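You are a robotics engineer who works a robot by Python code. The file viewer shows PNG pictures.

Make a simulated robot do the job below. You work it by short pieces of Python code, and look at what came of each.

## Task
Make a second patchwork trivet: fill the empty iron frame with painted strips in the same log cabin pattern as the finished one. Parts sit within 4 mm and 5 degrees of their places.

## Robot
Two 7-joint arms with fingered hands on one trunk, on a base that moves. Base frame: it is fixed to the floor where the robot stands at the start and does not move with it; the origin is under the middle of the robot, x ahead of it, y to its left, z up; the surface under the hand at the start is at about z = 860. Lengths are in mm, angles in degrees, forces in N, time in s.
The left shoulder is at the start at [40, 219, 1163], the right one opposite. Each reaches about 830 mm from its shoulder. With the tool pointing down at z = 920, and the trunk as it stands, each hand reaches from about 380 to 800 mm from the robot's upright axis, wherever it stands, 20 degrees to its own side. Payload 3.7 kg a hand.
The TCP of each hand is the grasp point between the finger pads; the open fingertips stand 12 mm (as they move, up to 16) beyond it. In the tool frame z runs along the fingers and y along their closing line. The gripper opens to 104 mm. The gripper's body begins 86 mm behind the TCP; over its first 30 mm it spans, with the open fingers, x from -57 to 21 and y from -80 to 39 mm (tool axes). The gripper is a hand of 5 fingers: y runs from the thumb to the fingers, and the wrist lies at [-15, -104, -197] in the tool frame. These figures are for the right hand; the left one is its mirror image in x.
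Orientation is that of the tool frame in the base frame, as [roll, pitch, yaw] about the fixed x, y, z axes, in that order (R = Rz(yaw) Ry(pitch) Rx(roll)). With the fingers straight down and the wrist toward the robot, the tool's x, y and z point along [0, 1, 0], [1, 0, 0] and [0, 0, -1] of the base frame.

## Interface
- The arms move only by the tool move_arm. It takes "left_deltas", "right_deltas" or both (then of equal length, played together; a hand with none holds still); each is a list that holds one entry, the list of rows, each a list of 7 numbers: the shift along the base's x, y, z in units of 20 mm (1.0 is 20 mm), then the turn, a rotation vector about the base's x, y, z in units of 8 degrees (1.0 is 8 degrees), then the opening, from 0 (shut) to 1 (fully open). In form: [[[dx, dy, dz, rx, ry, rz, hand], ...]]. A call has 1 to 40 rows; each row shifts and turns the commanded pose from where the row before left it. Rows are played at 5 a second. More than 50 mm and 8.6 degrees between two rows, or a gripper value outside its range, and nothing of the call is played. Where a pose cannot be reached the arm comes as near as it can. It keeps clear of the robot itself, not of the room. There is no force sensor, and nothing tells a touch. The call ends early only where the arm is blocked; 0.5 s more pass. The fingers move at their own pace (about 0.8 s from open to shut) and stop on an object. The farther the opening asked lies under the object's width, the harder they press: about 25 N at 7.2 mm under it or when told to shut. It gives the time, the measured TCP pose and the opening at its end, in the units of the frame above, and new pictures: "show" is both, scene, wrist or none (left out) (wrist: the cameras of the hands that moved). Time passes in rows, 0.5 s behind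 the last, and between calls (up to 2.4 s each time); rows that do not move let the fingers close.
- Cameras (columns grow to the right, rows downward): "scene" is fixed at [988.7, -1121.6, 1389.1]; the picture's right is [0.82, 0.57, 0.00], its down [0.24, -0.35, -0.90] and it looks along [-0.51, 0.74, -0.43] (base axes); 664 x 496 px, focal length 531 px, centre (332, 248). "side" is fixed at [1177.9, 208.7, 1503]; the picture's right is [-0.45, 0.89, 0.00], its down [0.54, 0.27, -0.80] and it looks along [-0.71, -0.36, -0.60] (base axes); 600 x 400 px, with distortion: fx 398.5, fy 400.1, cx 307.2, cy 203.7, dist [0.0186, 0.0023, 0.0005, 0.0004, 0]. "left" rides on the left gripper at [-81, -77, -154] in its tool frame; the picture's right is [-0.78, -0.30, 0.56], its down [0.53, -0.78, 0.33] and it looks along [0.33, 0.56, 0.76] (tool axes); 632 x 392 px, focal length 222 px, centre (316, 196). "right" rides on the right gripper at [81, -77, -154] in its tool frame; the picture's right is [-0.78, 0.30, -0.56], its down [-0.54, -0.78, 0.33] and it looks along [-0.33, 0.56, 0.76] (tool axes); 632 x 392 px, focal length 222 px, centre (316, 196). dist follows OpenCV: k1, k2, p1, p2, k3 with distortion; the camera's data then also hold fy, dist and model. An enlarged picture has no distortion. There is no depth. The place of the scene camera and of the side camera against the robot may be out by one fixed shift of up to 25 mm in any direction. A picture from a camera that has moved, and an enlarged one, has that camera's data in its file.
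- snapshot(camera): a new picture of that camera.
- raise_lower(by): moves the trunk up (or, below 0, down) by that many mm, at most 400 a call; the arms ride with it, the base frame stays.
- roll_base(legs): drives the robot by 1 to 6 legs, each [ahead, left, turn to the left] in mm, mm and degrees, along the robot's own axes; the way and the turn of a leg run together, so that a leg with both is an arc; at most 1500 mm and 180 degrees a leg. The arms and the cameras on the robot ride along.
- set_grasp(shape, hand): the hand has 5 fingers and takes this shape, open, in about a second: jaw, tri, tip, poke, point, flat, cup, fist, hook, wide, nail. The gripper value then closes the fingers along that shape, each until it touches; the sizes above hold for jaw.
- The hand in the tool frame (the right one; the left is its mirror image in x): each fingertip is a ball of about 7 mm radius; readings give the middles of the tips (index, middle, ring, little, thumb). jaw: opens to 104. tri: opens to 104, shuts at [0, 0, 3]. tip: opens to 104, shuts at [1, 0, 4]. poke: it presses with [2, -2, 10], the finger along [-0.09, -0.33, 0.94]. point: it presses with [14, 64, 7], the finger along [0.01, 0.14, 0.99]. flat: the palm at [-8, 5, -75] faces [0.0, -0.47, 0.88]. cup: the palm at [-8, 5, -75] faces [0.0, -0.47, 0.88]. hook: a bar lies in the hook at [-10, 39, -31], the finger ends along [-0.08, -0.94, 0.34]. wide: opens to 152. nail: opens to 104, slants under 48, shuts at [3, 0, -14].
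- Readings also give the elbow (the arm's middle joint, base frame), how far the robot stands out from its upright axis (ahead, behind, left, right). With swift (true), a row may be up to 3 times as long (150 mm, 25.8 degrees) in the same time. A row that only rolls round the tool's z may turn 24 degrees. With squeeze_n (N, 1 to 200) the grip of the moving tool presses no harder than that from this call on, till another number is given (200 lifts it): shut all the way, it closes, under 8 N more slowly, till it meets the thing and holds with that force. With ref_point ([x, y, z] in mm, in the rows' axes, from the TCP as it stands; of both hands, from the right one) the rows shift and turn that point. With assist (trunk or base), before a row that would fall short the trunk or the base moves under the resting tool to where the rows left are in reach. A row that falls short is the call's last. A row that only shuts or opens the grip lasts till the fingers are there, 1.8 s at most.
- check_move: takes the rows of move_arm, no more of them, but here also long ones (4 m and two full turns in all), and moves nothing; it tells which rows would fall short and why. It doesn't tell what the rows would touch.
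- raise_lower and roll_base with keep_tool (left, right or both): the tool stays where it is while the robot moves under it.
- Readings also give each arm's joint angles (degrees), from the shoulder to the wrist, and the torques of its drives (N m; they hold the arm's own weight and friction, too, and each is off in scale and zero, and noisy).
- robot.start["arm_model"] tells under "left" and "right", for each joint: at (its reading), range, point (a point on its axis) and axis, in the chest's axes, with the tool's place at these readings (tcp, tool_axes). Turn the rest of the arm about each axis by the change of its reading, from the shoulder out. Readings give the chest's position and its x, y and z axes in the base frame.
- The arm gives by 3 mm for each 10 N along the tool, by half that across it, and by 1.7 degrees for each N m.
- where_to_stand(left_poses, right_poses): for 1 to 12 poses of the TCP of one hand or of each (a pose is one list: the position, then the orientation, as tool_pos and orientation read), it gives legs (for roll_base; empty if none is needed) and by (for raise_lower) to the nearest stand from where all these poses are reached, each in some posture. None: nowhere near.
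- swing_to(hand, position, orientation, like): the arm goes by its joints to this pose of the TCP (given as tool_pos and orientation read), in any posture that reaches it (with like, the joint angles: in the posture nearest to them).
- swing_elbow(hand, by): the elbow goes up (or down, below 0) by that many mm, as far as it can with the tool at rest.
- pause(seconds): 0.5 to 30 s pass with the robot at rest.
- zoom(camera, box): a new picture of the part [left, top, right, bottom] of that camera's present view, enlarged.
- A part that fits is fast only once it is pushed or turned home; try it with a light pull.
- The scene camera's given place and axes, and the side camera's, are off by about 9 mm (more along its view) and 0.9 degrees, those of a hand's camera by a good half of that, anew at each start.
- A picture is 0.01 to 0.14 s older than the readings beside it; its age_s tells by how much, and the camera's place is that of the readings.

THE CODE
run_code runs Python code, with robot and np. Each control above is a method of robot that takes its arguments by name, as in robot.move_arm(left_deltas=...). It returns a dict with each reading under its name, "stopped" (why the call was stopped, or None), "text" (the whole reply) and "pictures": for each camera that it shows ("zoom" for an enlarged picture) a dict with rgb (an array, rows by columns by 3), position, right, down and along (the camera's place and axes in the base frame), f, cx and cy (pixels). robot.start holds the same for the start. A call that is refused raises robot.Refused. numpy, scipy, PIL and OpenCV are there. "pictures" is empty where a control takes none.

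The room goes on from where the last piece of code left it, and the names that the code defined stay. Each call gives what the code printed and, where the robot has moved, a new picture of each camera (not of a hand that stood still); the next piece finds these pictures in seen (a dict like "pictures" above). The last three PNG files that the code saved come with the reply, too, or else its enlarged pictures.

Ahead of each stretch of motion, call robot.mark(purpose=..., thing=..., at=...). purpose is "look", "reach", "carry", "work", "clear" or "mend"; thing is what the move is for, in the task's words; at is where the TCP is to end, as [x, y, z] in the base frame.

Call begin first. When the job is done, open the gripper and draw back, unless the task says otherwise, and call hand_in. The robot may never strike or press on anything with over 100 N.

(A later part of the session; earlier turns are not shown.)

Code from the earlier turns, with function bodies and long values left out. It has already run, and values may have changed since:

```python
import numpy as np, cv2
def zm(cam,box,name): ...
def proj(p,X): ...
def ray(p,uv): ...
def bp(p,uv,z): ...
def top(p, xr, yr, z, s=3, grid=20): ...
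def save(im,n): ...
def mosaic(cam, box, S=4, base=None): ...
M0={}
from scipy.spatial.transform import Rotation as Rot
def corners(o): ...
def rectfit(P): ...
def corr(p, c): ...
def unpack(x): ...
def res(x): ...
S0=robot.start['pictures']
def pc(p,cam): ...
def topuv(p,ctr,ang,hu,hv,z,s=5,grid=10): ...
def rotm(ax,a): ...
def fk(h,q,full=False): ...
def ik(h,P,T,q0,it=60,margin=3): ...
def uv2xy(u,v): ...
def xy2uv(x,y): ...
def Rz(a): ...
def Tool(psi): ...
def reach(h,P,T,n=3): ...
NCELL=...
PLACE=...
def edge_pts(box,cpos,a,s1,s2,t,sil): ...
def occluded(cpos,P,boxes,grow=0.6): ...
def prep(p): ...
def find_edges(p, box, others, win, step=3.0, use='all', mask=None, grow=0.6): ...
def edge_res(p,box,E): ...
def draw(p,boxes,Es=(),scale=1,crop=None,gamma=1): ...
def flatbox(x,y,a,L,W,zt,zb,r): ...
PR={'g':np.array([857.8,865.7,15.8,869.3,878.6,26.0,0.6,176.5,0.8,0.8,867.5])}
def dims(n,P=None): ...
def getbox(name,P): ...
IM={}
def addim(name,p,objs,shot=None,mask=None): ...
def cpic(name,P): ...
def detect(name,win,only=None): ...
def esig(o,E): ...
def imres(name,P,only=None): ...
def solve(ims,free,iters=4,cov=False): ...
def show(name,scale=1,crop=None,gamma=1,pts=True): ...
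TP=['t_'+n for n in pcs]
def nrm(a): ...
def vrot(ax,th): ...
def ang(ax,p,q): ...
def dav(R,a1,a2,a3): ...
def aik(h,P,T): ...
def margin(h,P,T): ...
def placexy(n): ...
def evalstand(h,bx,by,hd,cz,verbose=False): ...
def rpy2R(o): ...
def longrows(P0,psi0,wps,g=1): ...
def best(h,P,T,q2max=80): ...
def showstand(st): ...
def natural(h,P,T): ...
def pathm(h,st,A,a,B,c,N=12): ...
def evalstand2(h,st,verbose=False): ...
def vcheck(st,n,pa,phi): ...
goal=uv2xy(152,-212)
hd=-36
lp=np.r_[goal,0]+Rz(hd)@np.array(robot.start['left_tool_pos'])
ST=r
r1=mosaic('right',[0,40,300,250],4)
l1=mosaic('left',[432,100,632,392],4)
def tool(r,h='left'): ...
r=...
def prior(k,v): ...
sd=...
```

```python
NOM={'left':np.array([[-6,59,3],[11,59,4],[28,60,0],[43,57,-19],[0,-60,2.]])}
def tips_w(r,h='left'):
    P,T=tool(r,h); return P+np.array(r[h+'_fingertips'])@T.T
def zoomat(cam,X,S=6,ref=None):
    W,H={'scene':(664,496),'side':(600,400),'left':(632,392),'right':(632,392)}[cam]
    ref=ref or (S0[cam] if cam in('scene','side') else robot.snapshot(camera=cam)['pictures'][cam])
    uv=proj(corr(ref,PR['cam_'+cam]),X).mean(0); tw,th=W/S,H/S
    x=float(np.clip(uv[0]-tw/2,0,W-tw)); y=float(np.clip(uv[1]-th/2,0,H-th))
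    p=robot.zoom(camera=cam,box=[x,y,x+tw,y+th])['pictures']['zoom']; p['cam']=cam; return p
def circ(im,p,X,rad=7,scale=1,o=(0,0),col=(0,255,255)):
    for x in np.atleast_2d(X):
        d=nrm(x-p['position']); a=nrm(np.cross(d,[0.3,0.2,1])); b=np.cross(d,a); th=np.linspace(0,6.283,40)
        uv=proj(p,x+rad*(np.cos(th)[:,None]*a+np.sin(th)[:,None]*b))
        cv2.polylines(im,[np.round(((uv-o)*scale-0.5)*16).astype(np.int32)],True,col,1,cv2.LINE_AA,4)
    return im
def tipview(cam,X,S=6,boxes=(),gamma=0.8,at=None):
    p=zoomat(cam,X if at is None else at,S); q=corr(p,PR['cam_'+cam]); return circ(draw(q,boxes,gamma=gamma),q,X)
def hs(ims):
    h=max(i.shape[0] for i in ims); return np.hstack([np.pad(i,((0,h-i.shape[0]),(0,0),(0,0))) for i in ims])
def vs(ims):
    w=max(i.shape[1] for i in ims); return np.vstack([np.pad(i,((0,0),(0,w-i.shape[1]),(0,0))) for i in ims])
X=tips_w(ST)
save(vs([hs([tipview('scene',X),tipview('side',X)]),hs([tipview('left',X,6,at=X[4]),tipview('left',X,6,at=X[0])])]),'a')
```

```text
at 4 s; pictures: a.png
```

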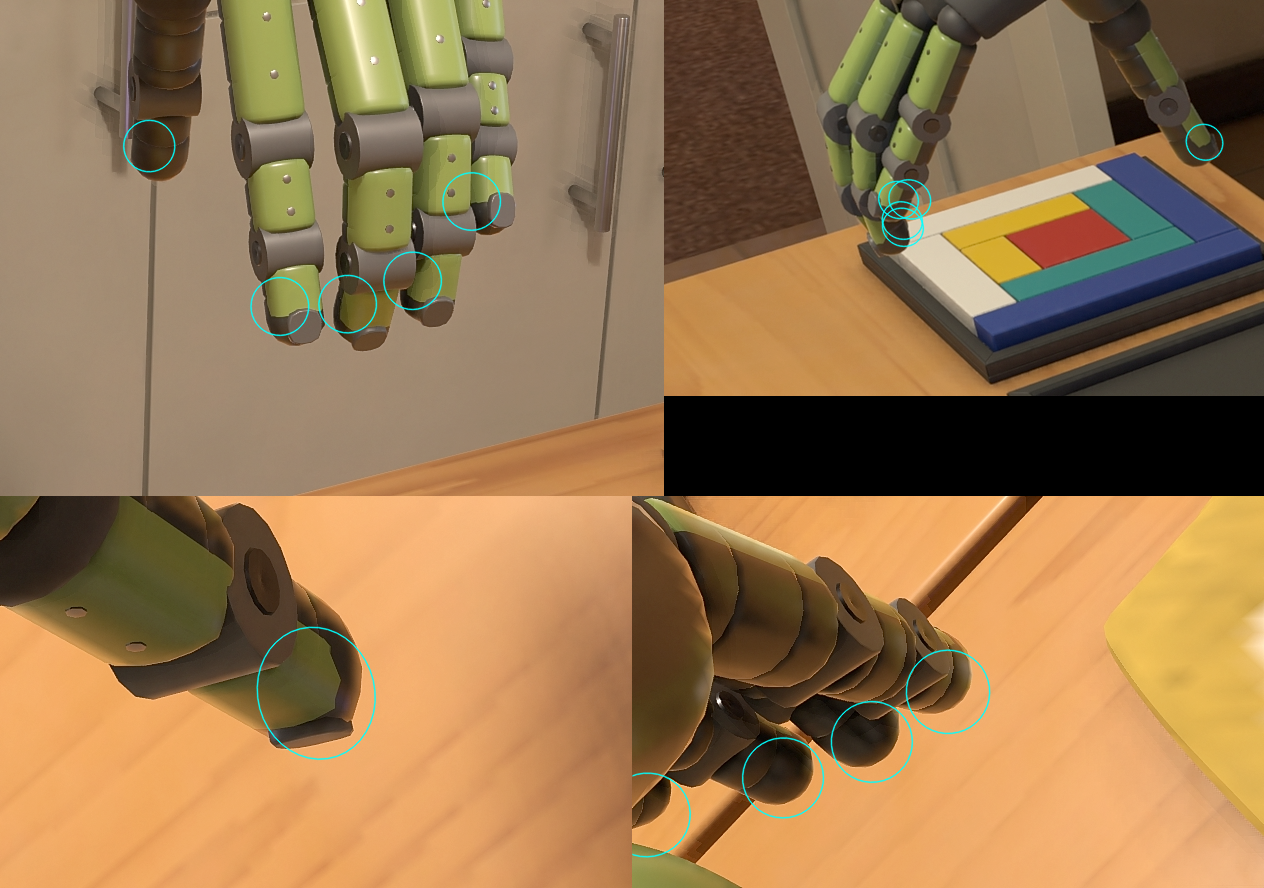

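```python
lib2=r'''
PTS=[] # (picture dict, shot, X world, uv, sigma mm)
def ptres(P):
    r=[]
    for p,shot,X,uv,sg in PTS:
        c=P['cam_'+p['cam']]+(P['shot_'+shot] if shot else 0); q=corr(p,c)
        r.extend((proj(q,X)[0]-uv)*((X-q['position'])@q['along'])/q['f']/sg)
    return np.array(r)
def solve(ims,free,iters=4):
    idx={};k=0
    for f in free: idx[f]=slice(k,k+len(PR[f])); k+=len(PR[f])
    for it in range(iters):
        A=np.eye(k)*1e-4; b=np.zeros(k); allr=[]
        for name in ims:
            I=IM[name]
            if not I['E']: continue
            r0=imres(name,PR); R0=np.concatenate(r0); J=np.zeros((len(R0),k))
            raw=np.concatenate([x*max(1,np.sqrt(len(x)/5)) for x in r0])
            for f in free:
                isobj=f in I['objs']
                if not(isobj or f=='g' or f=='cam_'+I['cam'] or f=='shot_'+str(I['shot'])): continue
                for j in range(len(PR[f])):
                    P=dict(PR); v=PR[f].copy(); v[j]+=1e-3; P[f]=v
                    r1=imres(name,P,f if isobj else None)
                    J[:,idx[f].start+j]=(np.concatenate([a if a is not None else c for a,c in zip(r1,r0)])-R0)/1e-3
            w=1/(1+(raw/2)**2); A+=J.T@(J*w[:,None]); b+=J.T@(w*R0); allr.append(raw)
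        if PTS and any(f[:4]=='cam_' for f in free):
            R0=ptres(PR); J=np.zeros((len(R0),k))
            for f in free:
                if f[:4]!='cam_': continue
                for j in range(6):
                    P=dict(PR); v=PR[f].copy(); v[j]+=1e-3; P[f]=v; J[:,idx[f].start+j]=(ptres(P)-R0)/1e-3
            A+=J.T@J; b+=J.T@R0
        for f in free:
            r=prior(f,PR[f])
            if len(r):
                d=(prior(f,PR[f]+1e-3)-r)/1e-3; s=idx[f]; A[s,s]+=np.diag(d*d); b[s]+=d*r
        dx=-np.linalg.solve(A,b)
        for f in free: PR[f]=PR[f]+dx[idx[f]]
    sd=np.sqrt(np.diag(np.linalg.inv(A)))
    return np.median(np.abs(np.concatenate(allr))),{f:sd[idx[f]] for f in free}
def camR(p):
    U,_,Vt=np.linalg.svd(np.stack([p['right'],p['down'],p['along']],1)); return U@Vt
MOUNT=[]
def addmount(r,p):
    P,T=tool(r); MOUNT.append(np.r_[T.T@(p['position']-P),Rot.from_matrix(T.T@camR(p)).as_rotvec()])
def camtool(p):
    m=np.mean(MOUNT,0); T=camR(p)@Rot.from_rotvec(m[3:]).as_matrix().T; return p['position']-T@m[:3],T
def psi_of(T): return np.degrees(np.arctan2(T[1,1],T[0,1]))
def plan(P0,T0,g0,wps,vmax=46,wmax=8.3,acc=16):
    # wps: dicts p, T, g, v (speed limit on the way to it, mm/row), r (corner radius)
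    W=[dict(p=np.array(P0,float),T=T0,g=g0)]+[dict(w) for w in wps]
    X=[np.r_[W[0]['p'],0,0,0,g0]]; rv=np.zeros(3)
    for a,b in zip(W,W[1:]):
        b['p']=np.array(b['p'],float); b.setdefault('T',a['T']); b.setdefault('g',a['g'])
        rv=rv+np.degrees(Rot.from_matrix(b['T']@a['T'].T).as_rotvec()); X.append(np.r_[b['p'],rv,b['g']])
    X=np.array(X); k=vmax/wmax
    ln=lambda d:max(np.linalg.norm(d[:3]),k*np.linalg.norm(d[3:6]),1e-6)
    pts=[];vl=[]; start=X[0]
    for i in range(1,len(X)):
        v=W[i].get('v',vmax); L=ln(X[i]-X[i-1])
        if i<len(X)-1:
            L2=ln(X[i+1]-X[i]); rr=W[i].get('r',30)
            ra,rb=(rr if isinstance(rr,tuple) else (rr,rr))
            A=X[i]+(X[i-1]-X[i])*min(ra/L,0.5 if i>1 else 0.9); B=X[i]+(X[i+1]-X[i])*min(rb/L2,0.5 if i<len(X)-2 else 0.9)
        else: A=X[i]
        for t in np.linspace(0,1,max(2,int(ln(A-start)/0.5)),endpoint=False): pts.append(start+(A-start)*t); vl.append(v)
        if i<len(X)-1:
            v2=W[i+1].get('v',vmax); vc=max(4,np.sqrt(acc*min(ra,rb)*1.5))
            for t in np.linspace(0,1,max(2,int((ln(A-X[i])+ln(B-X[i]))/0.5)),endpoint=False):
                pts.append((1-t)**2*A+2*t*(1-t)*X[i]+t*t*B); vl.append(min(v+(v2-v)*t,vc+abs(t-0.5)*2*vmax*0.5))
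            start=B
    pts.append(X[-1]); vl.append(0); pts=np.array(pts); v=np.array(vl,float); v[0]=0
    ds=np.array([ln(d) for d in np.diff(pts,axis=0)])
    for i in range(1,len(v)): v[i]=min(v[i],np.sqrt(v[i-1]**2+2*acc*ds[i-1]))
    for i in range(len(v)-2,-1,-1): v[i]=min(v[i],np.sqrt(v[i+1]**2+2*acc*0.7*ds[i]))
    t=np.r_[0,np.cumsum(2*ds/np.maximum(v[1:]+v[:-1],1e-6))]; n=max(1,int(np.ceil(t[-1])))
    S=np.stack([np.interp(np.linspace(0,t[-1],n+1),t,pts[:,j]) for j in range(7)],1)
    D=np.diff(S,axis=0); rows=np.c_[D[:,:3]/20,D[:,3:6]/8,np.clip(S[1:,6],0,1)]
    return rows,S
CMD={}
LOG=[]
def state(r):
    global ST
    ST=r; p=r['pictures'].get('left') or robot.snapshot(camera='left')['pictures']['left']; p['cam']='left'; ST['lp']=p
    addmount(r,p); P,T=camtool(p); ST['P'],ST['T']=P,T
    e=np.degrees(Rot.from_matrix(T@CMD['T'].T).as_rotvec())
    LOG.append((CMD['P'].copy(),CMD['T'].copy(),CMD['g'],P,T,r['left_finger_gap'],np.array(r['left_fingertips']),r['left_shape']))
    print('t',r['clock'],'stopped',r['stopped'],'| TCP',P,'psi %.2f'%psi_of(T),'| err',P-CMD['P'],e,'| read',np.array(r['left_tool_pos'])-P,'gap',r['left_finger_gap'])
    print('  q',r['left_joint angles'],'elbow',r['left_elbow'],'chest z',r['chest position'][2]); print('  tips',r['left_fingertips'])
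def play(rows,**kw):
    rows=np.array(rows,float)
    assert len(rows)<=40,len(rows)
    r=robot.move_arm(left_deltas=[rows.tolist()],show='wrist',**kw)
    for d in rows:
        CMD['P']=CMD['P']+d[:3]*20; CMD['T']=Rot.from_rotvec(np.radians(d[3:6]*8)).as_matrix()@CMD['T']; CMD['g']=d[6]
    if r['stopped']: print(r['text'])
    state(r); return r
def go(wps,check=True,dry=False,extra=None,**kw):
    rows,S=plan(CMD['P'],CMD['T'],CMD['g'],wps)
    if extra is not None: rows=np.vstack([rows,extra])
    if check:
        t=robot.check_move(left_deltas=[rows.tolist()])['text'].split('\n')[0]
        if 'every row' not in t: print('NOT MOVED',t); return None
    print(len(rows),'rows')
    if dry: print(S); return S
    return play(rows,**kw)
'''
open('lib2.py','w').write(lib2); exec(lib2)
addmount(robot.start,M0['lB']); addmount(ST,l1)
P,T=camtool(l1); X=P+(0.5*NOM['left']+0.5*np.array(ST['left_fingertips']))@T.T
X0=tips_w(ST)
ps,pd,pt,pi_=zoomat('scene',X0),zoomat('side',X0),zoomat('left',X0[4]),zoomat('left',X0[0])
for i,uv in zip((0,1,2,4),[(291,320),(360,324),(428,300),(159,153)]): PTS.append((ps,None,X[i],np.array(uv,float),1.3))
PTS.append((pd,None,X[4],np.array([1200-664,148.]),1.3)); PTS.append((pd,None,X[1],np.array([892-664,237.]),1.5))
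PTS.append((pt,None,X[4],np.array([308,680-496.]),1.5))
for i,uv in zip((0,1,2),[(936,674),(864,734),(779,770)]): PTS.append((pi_,None,X[i],np.array(uv,float)-[632,496],1.0))
m,sd=solve(list(IM),list(PR)); print(m,ptres(PR).reshape(-1,2))
for k in ('g','cam_scene','cam_side','cam_left','cam_right','t_R','F'): print(k,PR[k],sd[k])
robot.mark(purpose='reach',thing='red centre square on the tray',at=[*PR['t_R'][:2].round().tolist(),882])
r=robot.set_grasp(shape='tri',hand='left'); print(r['text'])
```

```text
0.2825221515749716 [[ 0.43  0.22]
 [ 0.02 -1.07]
 [-0.29 -0.74]
 [ 0.02  0.74]
 [-0.49  0.75]
 [ 0.17 -1.74]
 [-0.57 -0.92]
 [ 0.47  1.09]
 [ 0.34 -0.22]
 [-0.03 -0.01]]
g [857.   868.81  16.57 873.36 882.64  26.09   0.92 176.58   0.83   1.22 868.  ] [4.99 0.59 0.08 0.59 0.58 0.03 0.06 0.26 0.11 0.32 7.97]
cam_scene [-12.87  11.27   6.87  -0.44  -0.37  -1.56] [1.14 0.58 1.35 0.01 0.06 0.03]
cam_side [-8.07 -5.69 21.26  0.36 -0.25  0.22] [1.1  0.7  1.25 0.02 0.05 0.04]
cam_left [-2.17  1.31 -6.95  0.59  0.02 -0.27] [0.57 0.51 0.68 0.08 0.09 0.09]
cam_right [-0.3  -0.69  0.95 -0.57  0.02 -0.05] [0.7  0.63 0.62 0.09 0.08 0.08]
t_R [854.02  34.25  87.03] [0.86 0.73 0.14]
F [ 388.74 -567.73  -22.48] [0.54 0.61 0.08]
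clock: 4.7
left_tool_pos: [558.7, -480.9, 1088.7]
left_orientation: [-179.9, -0.1, 54.0]
left_finger_gap: 102.1
left_shape: tri
left_fingertips: [[-8.0, 57.9, 2.5], [9.0, 58.4, 3.8], [24.9, -6.9, -50.9], [35.2, -9.1, -55.2], [-0.2, -58.9, 2.2]]
left_joint angles: [83.5, 29.1, -57.7, 100.2, 54.1, -102.1, 56.3]
left_joint torques: [17.23, -0.61, 5.51, 0.36, -0.52, 0.4, -0.21]
left_elbow: [531.1, -154.1, 1143.5]
right_tool_pos: [172.3, -732.6, 1089.4]
right_orientation: [-179.8, -0.2, 53.8]
right_finger_gap: 103.7
right_shape: jaw
right_fingertips: [[6.8, 57.5, 3.0], [-11.5, 59.0, 4.3], [-28.0, 59.1, 0.3], [-43.2, 57.7, -18.9], [0.5, -58.2, 1.5]]
right_joint angles: [1.1, 101.4, 22.2, 132.2, -92.7, 73.3, -131.7]
right_joint torques: [6.18, 9.82, 6.73, -1.73, -0.49, -0.64, -0.14]
right_elbow: [-208.6, -713.9, 1229.4]
trunk travel left (down, up): [-400.0, 71.0]
robot x, y, heading: [56.3, -254.5, -36.4]
stands out: [615.0, 344.0, 433.0, 603.0]
chest position: [58.5, -256.4, 1164.7]
chest axes: [[0.8077, -0.5896, -0.0008], [0.5896, 0.8077, 0.0005], [0.0003, -0.0009, 1.0]]
at 5 s; pictures: scene, side, 151_zoom.png, 153_zoom.png, 155_zoom.png
```

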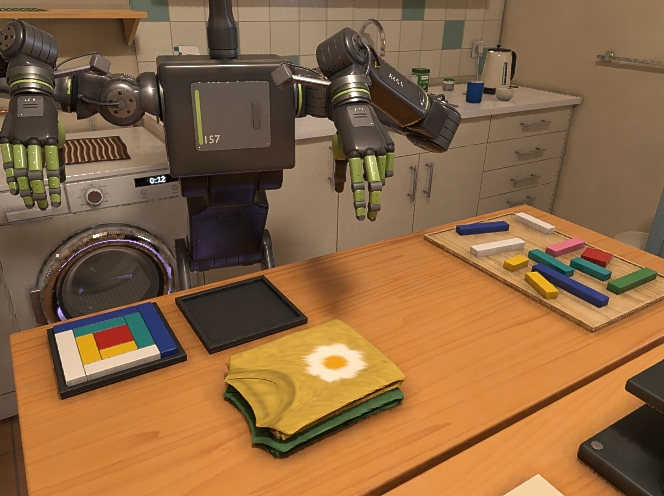

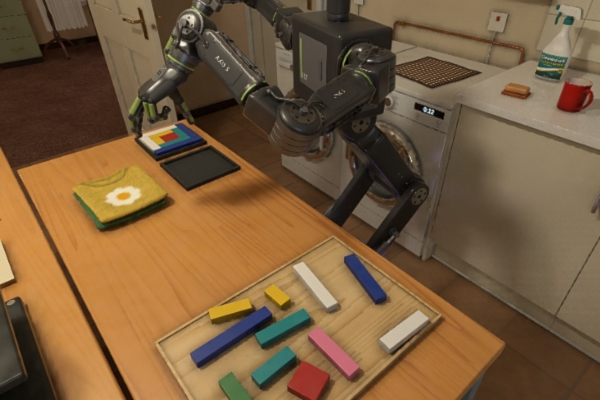

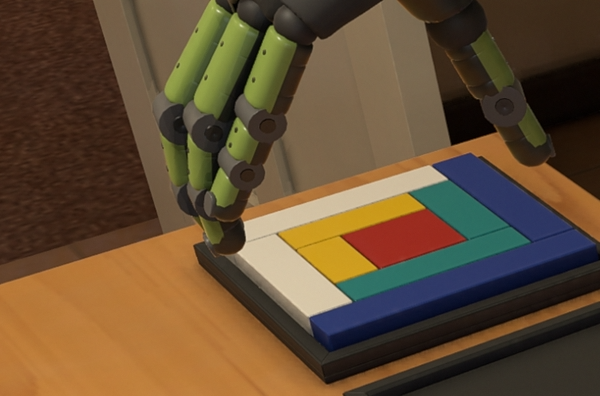

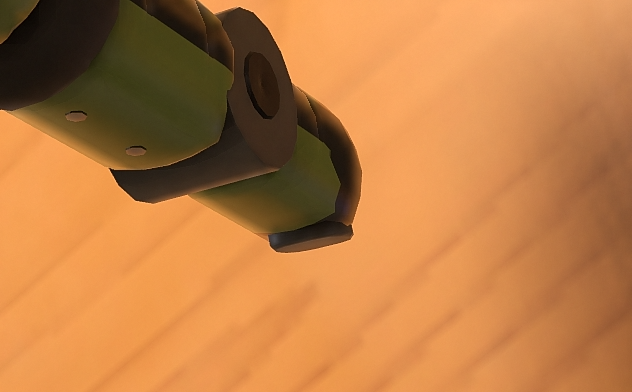

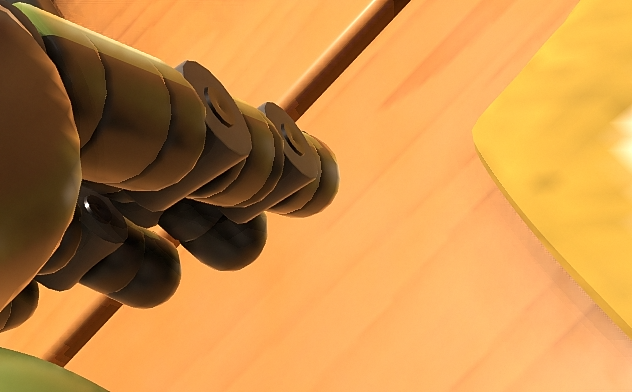

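```python
PR['g'][0]=860.5
p=robot.snapshot(camera='left')['pictures']['left']; P,T=camtool(p)
CMD.update(P=P,T=Tool(psi_of(T)),g=1.0); print(P,psi_of(T),np.degrees(Rot.from_matrix(T@CMD['T'].T).as_rotvec()))
x,y,a=PR['t_R']
robot.mark(purpose='reach',thing='red centre square on the tray',at=[round(x),round(y),887])
r=go([dict(p=[x-25,y-45,965],T=Tool(a-90),g=0.63,r=40),dict(p=[x,y,925])])
```

```text
[ 559.58 -481.63 1089.26] -36.10813956940516 [ 0.19 -0.03 -0.  ]
18 rows
t 9.6 stopped None | TCP [853.19  34.2  924.64] psi -3.08 | err [-0.83 -0.05 -0.36] [ 0.4  -0.01 -0.11] | read [-1.59 -0.8   1.96] gap 66.0
  q [53.4, 77.8, -49.5, 58.0, 73.2, -53.8, 13.3] elbow [458.4, 102.9, 1124.0] chest z 1165.0
  tips [[-8.1, 39.8, 5.0], [9.4, 39.4, 4.0], [25.6, -7.0, -54.2], [36.6, -9.0, -62.2], [-0.9, -41.3, 3.0]]
at 10 s; pictures: scene, left, side
```

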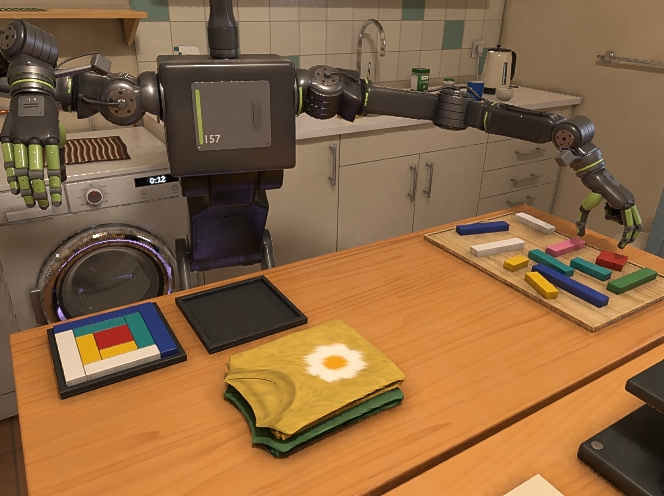

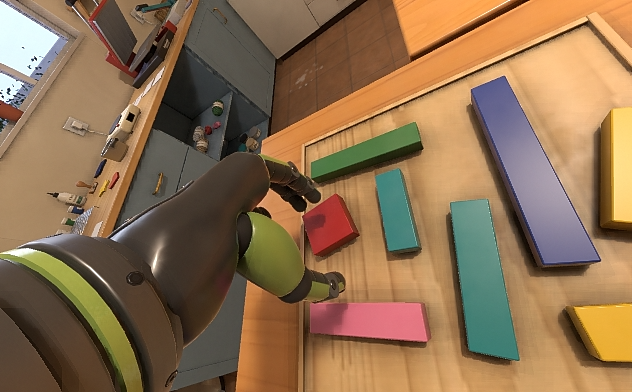

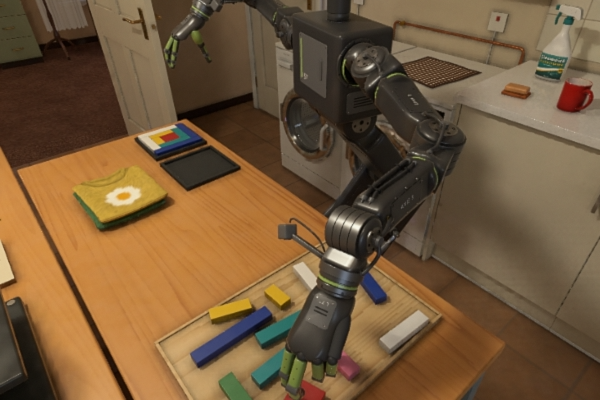

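```python
def hand_spheres(P,T,tips):
    tips=np.array(tips); S=[]
    for i,t in enumerate(tips):
        if i<4:
            if t[2]<-40: ch=[(t,10),(np.array([t[0],30,-50]),13),(np.array([t[0],25,-90]),13)]
            else: ch=[(t,8.5),(np.array([t[0],0.62*t[1]+24,t[2]-13]),11),(np.array([t[0],0.35*t[1]+40,t[2]-40]),13),(np.array([t[0],25,-90]),14)]
        else: ch=[(t,8.5),(np.array([0,0.7*t[1]-16,t[2]-15]),12),(np.array([0,0.3*t[1]-36,-50]),15),(np.array([0,-35,-95]),24)]
        for (a,ra),(b,rb) in zip(ch,ch[1:]):
            for s in np.linspace(0,1,5): S.append(np.r_[P+T@(a+(b-a)*s),ra+(rb-ra)*s])
    for c,rad in(([15,0,-100],40),([15,-35,-125],42),([15,-70,-160],45),([15,-104,-197],50)): S.append(np.r_[P+T@np.array(c,float),rad])
    return np.array(S)
def mkmask(cam,p):
    S=hand_spheres(ST['P'],ST['T'],ST['left_fingertips']); c=corr(p,PR['cam_'+cam])['position']
    def mask(uv,X):
        d=X-c; L=np.linalg.norm(d,axis=1); d=d/L[:,None]; o=S[:,:3]-c
        t=np.minimum(d@o.T,L[:,None]); dist2=(o*o).sum(1)[None]-2*t*(d@o.T)+t*t
        return ~(dist2<S[:,3][None]**2).any(1)
    return mask
def fitimg(names,free,wins=(2.5,1.2,0.9),only=None):
    for w in wins:
        for n in names: detect(n,w,only)
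        m,sd=solve(names,free,3)
    return m,sd
l2=mosaic('left',[290,65,632,392],2.5)
addim('l2',l2,TP,'L2',mkmask('left',l2))
m,sd=fitimg(['l2'],['shot_L2']); print(m,PR['shot_L2'])
m,sd=solve(list(IM),list(PR)); print(m)
for k in PR: print(k,PR[k],sd[k])
X=ST['P']+np.array(ST['left_fingertips'])@ST['T'].T
save(circ(show('l2',1.3),cpic('l2',PR),X[[0,1,4]],scale=1.3),'a')
save(hs([tipview('scene',X[[0,1,4]],boxes=[getbox('t_R',PR)]),tipview('side',X[[0,1,4]],boxes=[getbox('t_R',PR)])]),'b')
```

```text
0.44694416300001133 [-0.41 -0.17 -0.74  0.01 -0.04 -0.09]
0.2873538457537898
g [857.   868.62  16.62 873.22 882.51  26.09   0.87 176.67   0.89   1.27 868.  ] [4.99 0.57 0.07 0.57 0.56 0.03 0.05 0.23 0.09 0.32 7.97]
cam_scene [-12.88  11.42   6.5   -0.44  -0.38  -1.56] [1.01 0.56 1.16 0.01 0.05 0.03]
cam_side [-8.11 -5.6  21.05  0.36 -0.25  0.22] [0.9  0.67 1.04 0.02 0.05 0.04]
cam_left [-2.23  1.3  -7.17  0.6   0.01 -0.31] [0.51 0.49 0.62 0.06 0.07 0.07]
cam_right [-0.26 -0.61  0.98 -0.57  0.03 -0.05] [0.69 0.63 0.61 0.09 0.08 0.08]
t_B2 [ 835.87 -126.59  -23.23] [0.65 0.57 0.06]
t_Y2 [ 794.36 -162.52  -43.36] [0.61 0.55 0.09]
t_Y1 [725.6  -99.97  71.57] [0.58 0.54 0.14]
t_T2 [782.38 -53.55 -29.9 ] [0.63 0.57 0.08]
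t_T1 [855.81 -29.79 -20.86] [0.69 0.61 0.09]
t_R [854.12  34.27  87.03] [0.71 0.63 0.14]
t_W2 [667.29 -47.41  58.45] [0.57 0.55 0.07]
t_W1 [689.66 145.12 -25.87] [0.68 0.65 0.1 ]
t_B1 [600.29  35.2   51.51] [0.58 0.58 0.07]
t_G [934.4  -30.61  67.39] [0.75 0.64 0.08]
t_P [787.5   47.08  67.34] [0.68 0.62 0.08]
F [ 388.69 -567.9   -22.48] [0.53 0.59 0.07]
F0 [ 304.31 -760.    -23.04] [0.65 0.72 0.07]
Q [ 304.45 -760.17  -23.02] [0.64 0.72 0.07]
shot_L0 [-0.13  0.17  0.04  0.02 -0.03  0.07] [0.37 0.37 0.36 0.06 0.07 0.06]
shot_R0 [ 0.16  0.    0.07 -0.01  0.03 -0.05] [0.43 0.45 0.4  0.08 0.07 0.07]
shot_R1 [-0.16 -0.02 -0.05 -0.03 -0.03  0.05] [0.44 0.46 0.4  0.08 0.08 0.07]
shot_L1 [ 0.19 -0.11  0.08  0.02  0.02 -0.03] [0.39 0.43 0.41 0.07 0.08 0.07]
shot_L2 [-0.31 -0.12 -0.4   0.01 -0.03 -0.06] [0.35 0.38 0.36 0.07 0.07 0.06]
at 10 s; pictures: a.png, b.png
```

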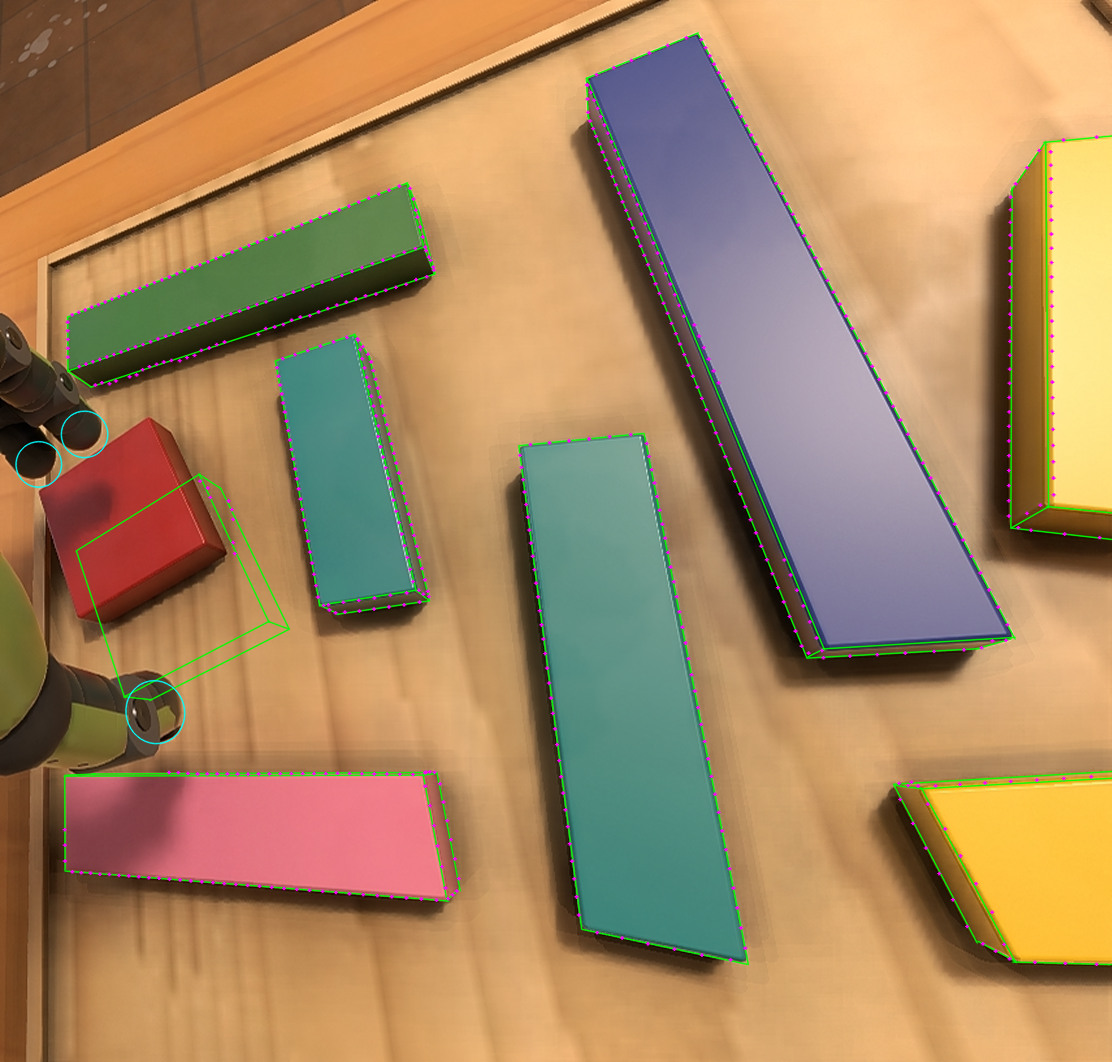

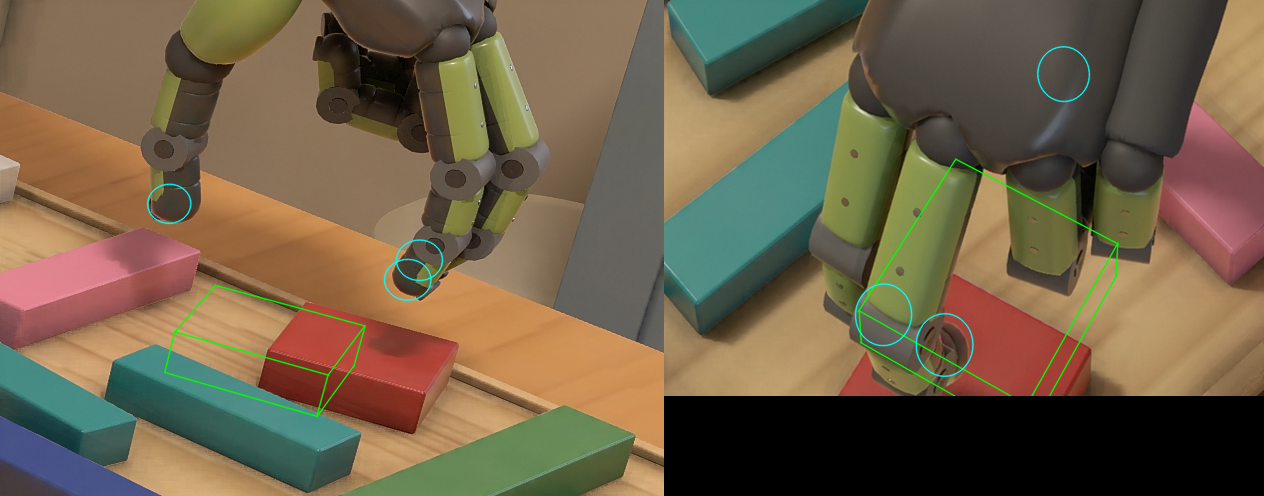

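```python
# freeze old views: the red square keeps its old pose there
PR['t_Rold']=PR['t_R'].copy(); NCELL['Rold']=(2,2)
for k in('sB','dB','lB','rB'):
    I=IM[k]; I['objs']=['t_Rold' if o=='t_R' else o for o in I['objs']]; I['E']=[('t_Rold' if o=='t_R' else o,E) for o,E in I['E']]
ZT=PR['g'][1]+PR['g'][2]
c=bp(cpic('l2',PR),np.array([(150,418),(205,541),(80,618),(39,490)])/1.3,ZT); print(c,rectfit(c))
v=rectfit(c); PR['t_R']=np.array([v[0],v[1],(v[2]-45)%90+45])
s2=zoomat('scene',[*PR['t_R'][:2],880]); addim('s2',s2,TP,None,mkmask('scene',s2))
m,sd=fitimg(['l2','s2'],['t_R'],only=['t_R']); print(m,PR['t_R'],sd, PR['t_R']-PR['t_Rold'])
save(hs([show('l2',1.5,crop=[0,230,350,560]),show('s2')]),'a')
sc=robot.snapshot(camera='scene')['pictures']['scene']
print(ST['text'][:300])
```

```text
[[907.    13.27 885.24]
 [857.95  15.91 885.24]
 [859.31  65.85 885.24]
 [910.56  63.52 885.24]] [883.7911987304688, 39.534019470214844, -2.6062164306640625, 51.30849838256836, 50.35776901245117]
0.3880413650919144 [883.92  40.04  87.11] {'t_R': array([0.05, 0.07, 0.13])} [29.8   5.77  0.08]
clock: 9.6
left_tool_pos: [851.6, 33.4, 926.6]
left_orientation: [-180.0, -0.3, 87.0]
left_finger_gap: 66.0
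left_shape: tri
left_fingertips: [[-8.1, 39.8, 5.0], [9.4, 39.4, 4.0], [25.6, -7.0, -54.2], [36.6, -9.0, -62.2], [-0.9, -41.3, 3.0]]
left_joint angles: [53.4, 77.8, -49.5, 58.0, 73.2, -53.8, 1
at 10 s; pictures: a.png
```

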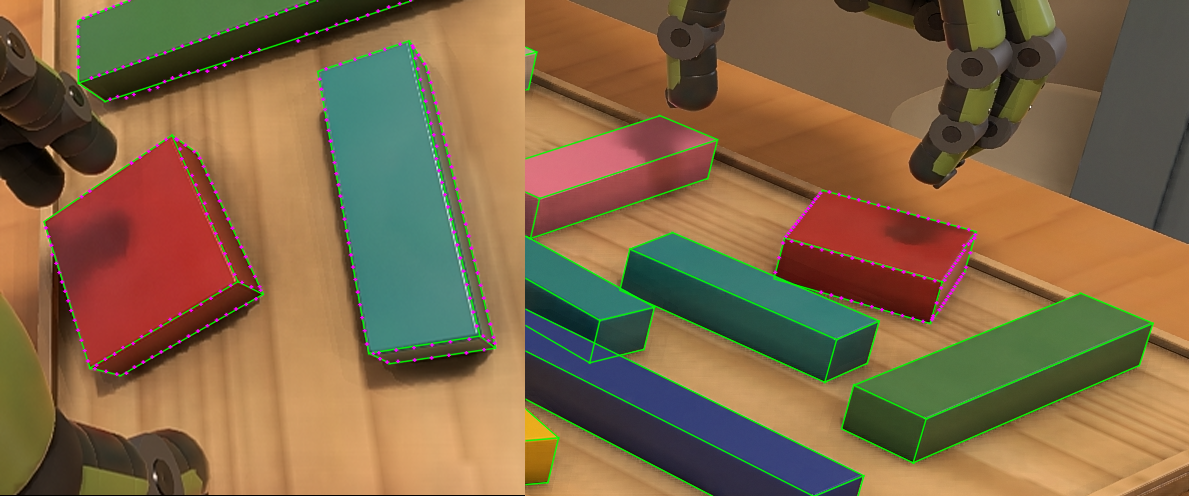

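```python
x,y,a=PR['t_R']; off=ST['P']-CMD['P']; Tg=Tool(a-90)
tgt=np.array([x,y,883.0])+Tg@[-0.3,0.8,0]-off
robot.mark(purpose='reach',thing='red centre square on the tray',at=tgt.round().tolist())
r=go([dict(p=tgt+[0,0,28],T=Tg,r=12,v=20),dict(p=tgt,v=12)],extra=[[0,0,0,0,0,0,0.63]])
X=ST['P']+np.array(ST['left_fingertips'])@ST['T'].T; print(X)
save(hs([tipview('scene',X[[0,1,4]],boxes=[getbox('t_R',PR)]),tipview('left',X[[0,1,4]],3,boxes=[getbox('t_R',PR)])]),'b')
```

```text
7 rows
t 11.1 stopped None | TCP [884.09  38.96 883.31] psi -2.90 | err [-1.44 -0.79 -0.05] [ 0.37  0.1  -0.01] | read [-1.09 -0.26  0.69] gap 66.0
  q [57.0, 66.9, -47.8, 38.5, 72.7, -50.3, 0.7] elbow [489.7, 59.3, 1099.8] chest z 1165.0
  tips [[-8.1, 39.8, 5.0], [9.4, 39.4, 4.0], [25.6, -7.0, -54.2], [36.6, -9.0, -62.2], [-0.9, -41.3, 3.0]]
[[923.42  28.88 878.18]
 [923.91  46.38 879.29]
 [878.49  64.53 937.69]
 [877.06  75.56 945.76]
 [842.79  40.17 880.39]]
at 11 s; pictures: scene, left, side, b.png
```

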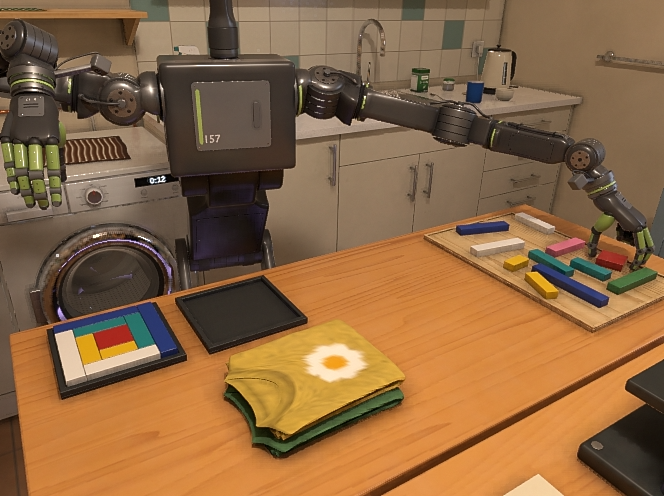

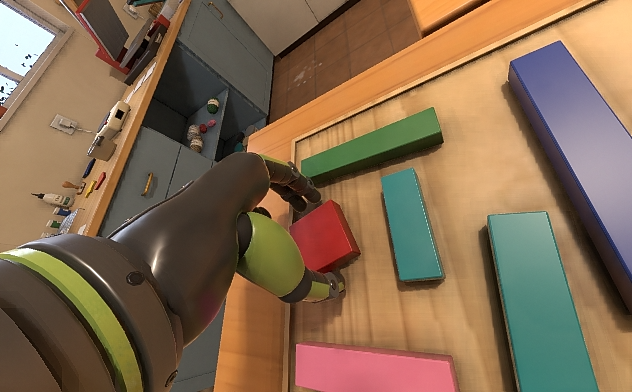

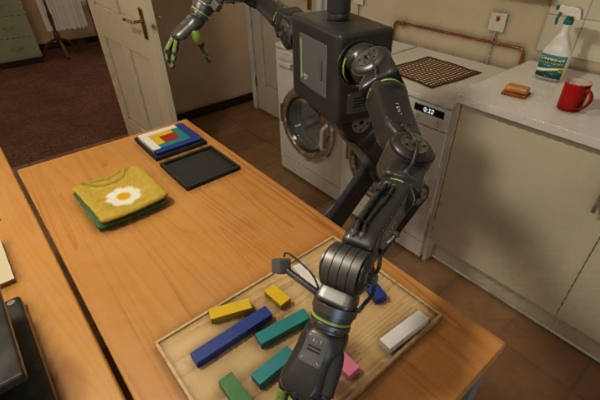

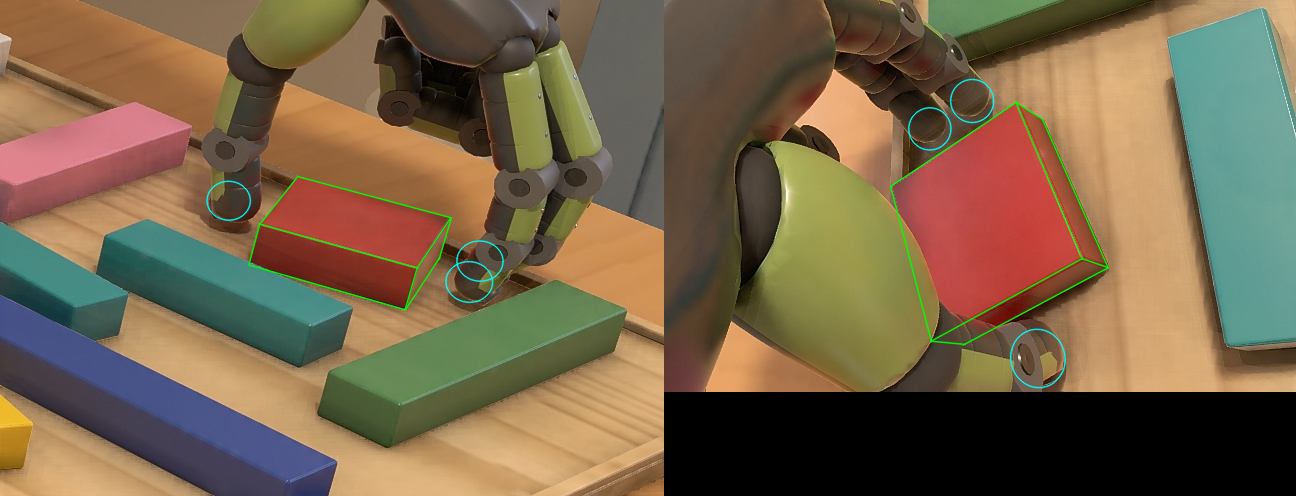

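```python
robot.mark(purpose='reach',thing='red centre square on the tray',at=ST['P'].round().tolist())
r=play([[0,0,0,0,0,0,0.0]],squeeze_n=8)
def tri(ps,uvs):
    A=np.zeros((3,3));b=np.zeros(3)
    for p,uv in zip(ps,uvs):
        d=nrm(ray(p,uv)[0]); M=np.eye(3)-np.outer(d,d); A+=M;b+=M@p['position']
    return np.linalg.solve(A,b)
def w2f(X):
    F=PR['F']; return (np.array(X)-[F[0],F[1],0])@Rz(F[2])
a=topuv(cpic('r1',PR),PR['F'][:2]+uv2xy(60,0),PR['F'][2],160,140,880,s=2.2,grid=20)
b=topuv(corr(S0['side'],PR['cam_side']),PR['F'][:2]+uv2xy(60,0),PR['F'][2],160,140,880,s=2.2,grid=20)
save(hs([a,b]),'a')
X=ST['P']+np.array(ST['left_fingertips'])@ST['T'].T; print(X)
save(hs([tipview('scene',X[[0,1,4]],boxes=[getbox('t_R',PR)]),tipview('left',X[[0,1,4]],3,boxes=[getbox('t_R',PR)])]),'b')
```

```text
t 12.4 stopped None | TCP [883.93  38.78 883.73] psi -2.91 | err [-1.6  -0.97  0.36] [ 0.42  0.07 -0.02] | read [-0.93 -0.18  0.57] gap 47.8
  q [57.0, 66.9, -47.8, 38.6, 72.7, -50.3, 0.7] elbow [489.7, 59.3, 1099.8] chest z 1165.0
  tips [[-8.9, 31.3, 3.4], [8.9, 30.9, 3.7], [26.1, -6.7, -56.2], [35.9, -8.0, -63.4], [0.0, -31.7, 2.6]]
[[914.74  28.33 880.21]
 [915.24  46.12 880.04]
 [878.64  64.77 940.12]
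 [877.85  74.57 947.4 ]
 [852.27  40.41 881.18]]
at 12 s; pictures: scene, left, side, a.png, b.png
```

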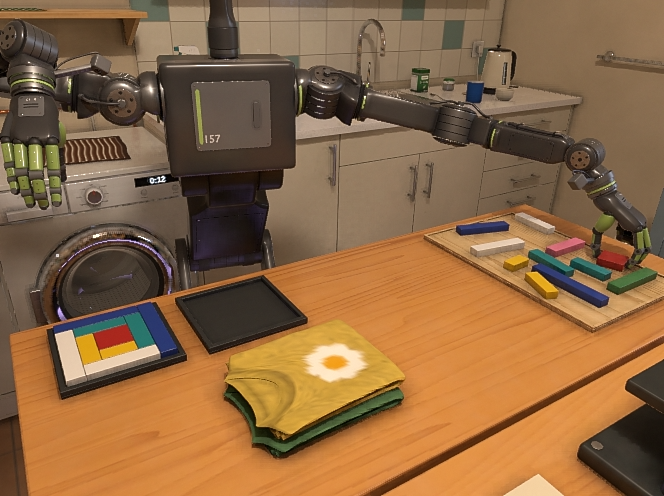

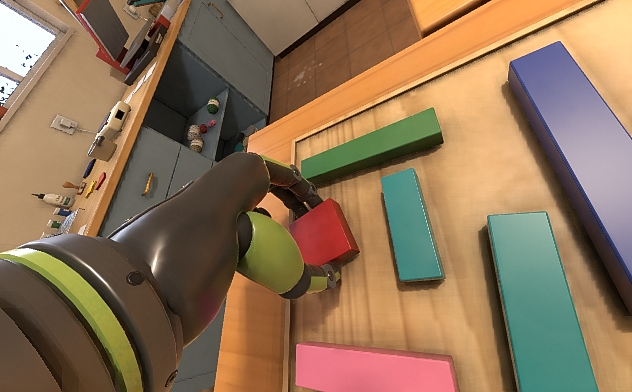

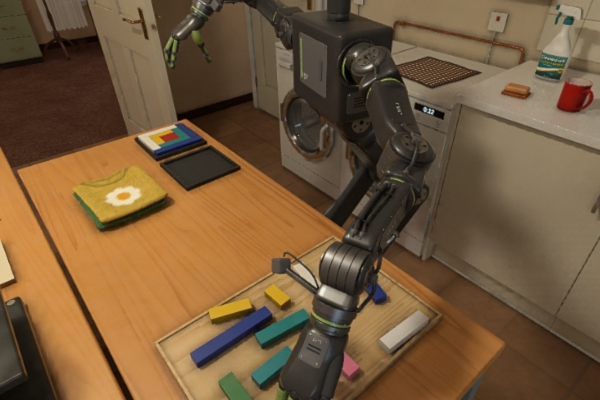

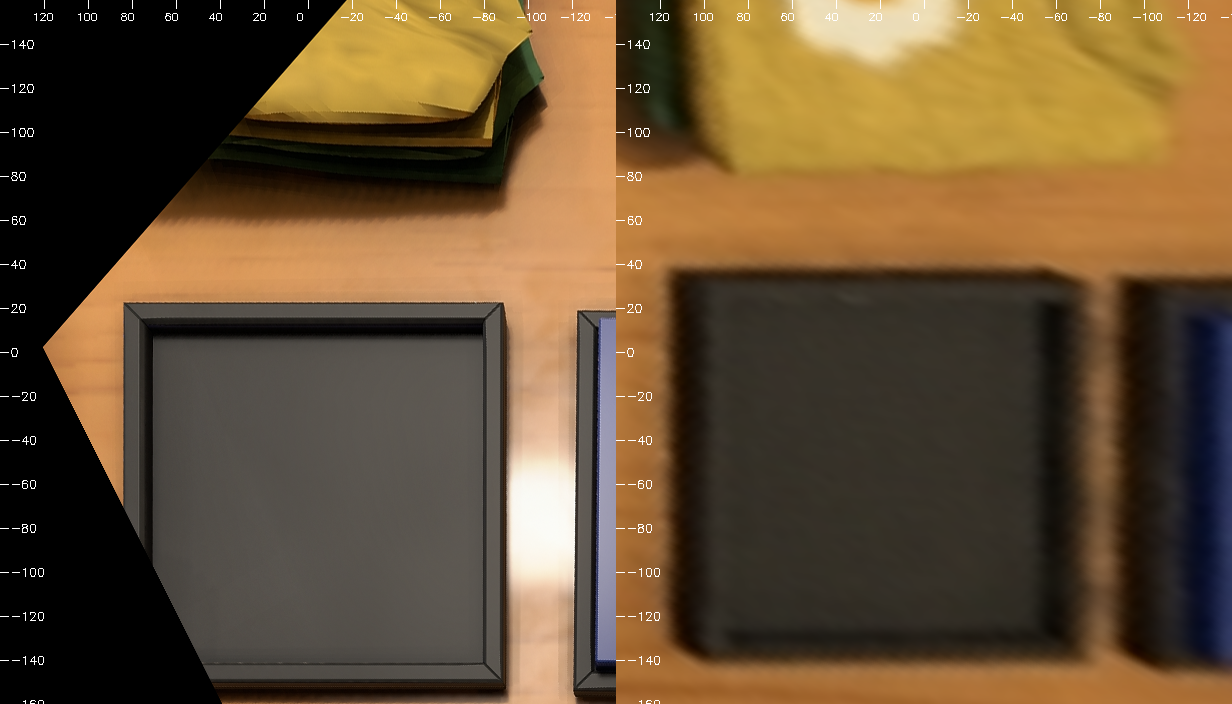

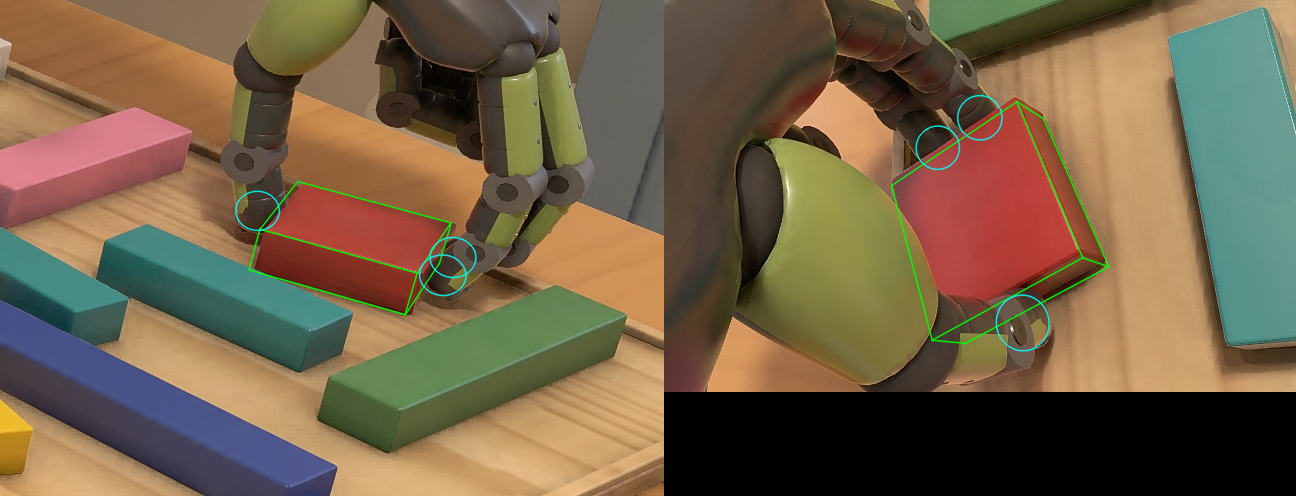

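```python
HELD={}
def sethold(n):
    # pose of the piece in the tool frame, from its pose on the tray
    c,R,h,_=getbox('t_'+n,PR); HELD.update(n=n,c=ST['T'].T@(c-ST['P']),R=ST['T'].T@R)
    print('in hand',HELD['c'])
def f2w(u,v,z): return np.r_[PR['F'][:2]+Rz(PR['F'][2])[:2,:2]@[u,v],z]
def zfloor(): return PR['g'][4]-PR['g'][2]
def carry(n,phi,hover=21,du=0,dv=0,zc=950,g=None):
    Tg=Tool(PR['F'][2]+phi); u,v,_=PLACE[n]; pt=PR['g'][5]
    cw=f2w(u*pt+du,v*pt+dv,zfloor()+PR['g'][2]/2+hover); tgt=cw-Tg@HELD['c']
    P0=CMD['P']; d=nrm((tgt-P0)*[1,1,0])
    robot.mark(purpose='carry',thing=NAME[n],at=(tgt-[0,0,hover]).round().tolist())
    return go([dict(p=[P0[0],P0[1],zc],r=(40,70),v=30),dict(p=[tgt[0],tgt[1],zc],T=Tg,r=(90,35)),dict(p=tgt,v=25)])
NAME={'R':'red centre square','Y1':'short yellow strip','Y2':'long yellow strip','T1':'short teal strip','T2':'long teal strip','W1':'short white strip','W2':'long white strip','B1':'short blue strip','B2':'long blue strip'}
sethold('R')
r=carry('R',0,hover=16)
```

```text
in hand [ 1.21 -0.07  6.81]
23 rows
t 18.2 stopped None | TCP [ 384.95 -568.13  897.7 ] psi -22.53 | err [-3.34  0.9   0.69] [ 0.21  0.14 -0.05] | read [ 2.75  0.43 -0.4 ] gap 46.2
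  q [81.7, 4.4, -94.5, 99.3, 46.1, -98.4, 107.6] elbow [473.9, -284.8, 1114.9] chest z 1164.7
  tips [[-8.8, 30.5, 3.6], [8.7, 30.1, 4.3], [25.2, -5.2, -66.0], [36.9, -5.3, -71.3], [-0.9, -31.5, 2.5]]
at 18 s; pictures: scene, left, side
```

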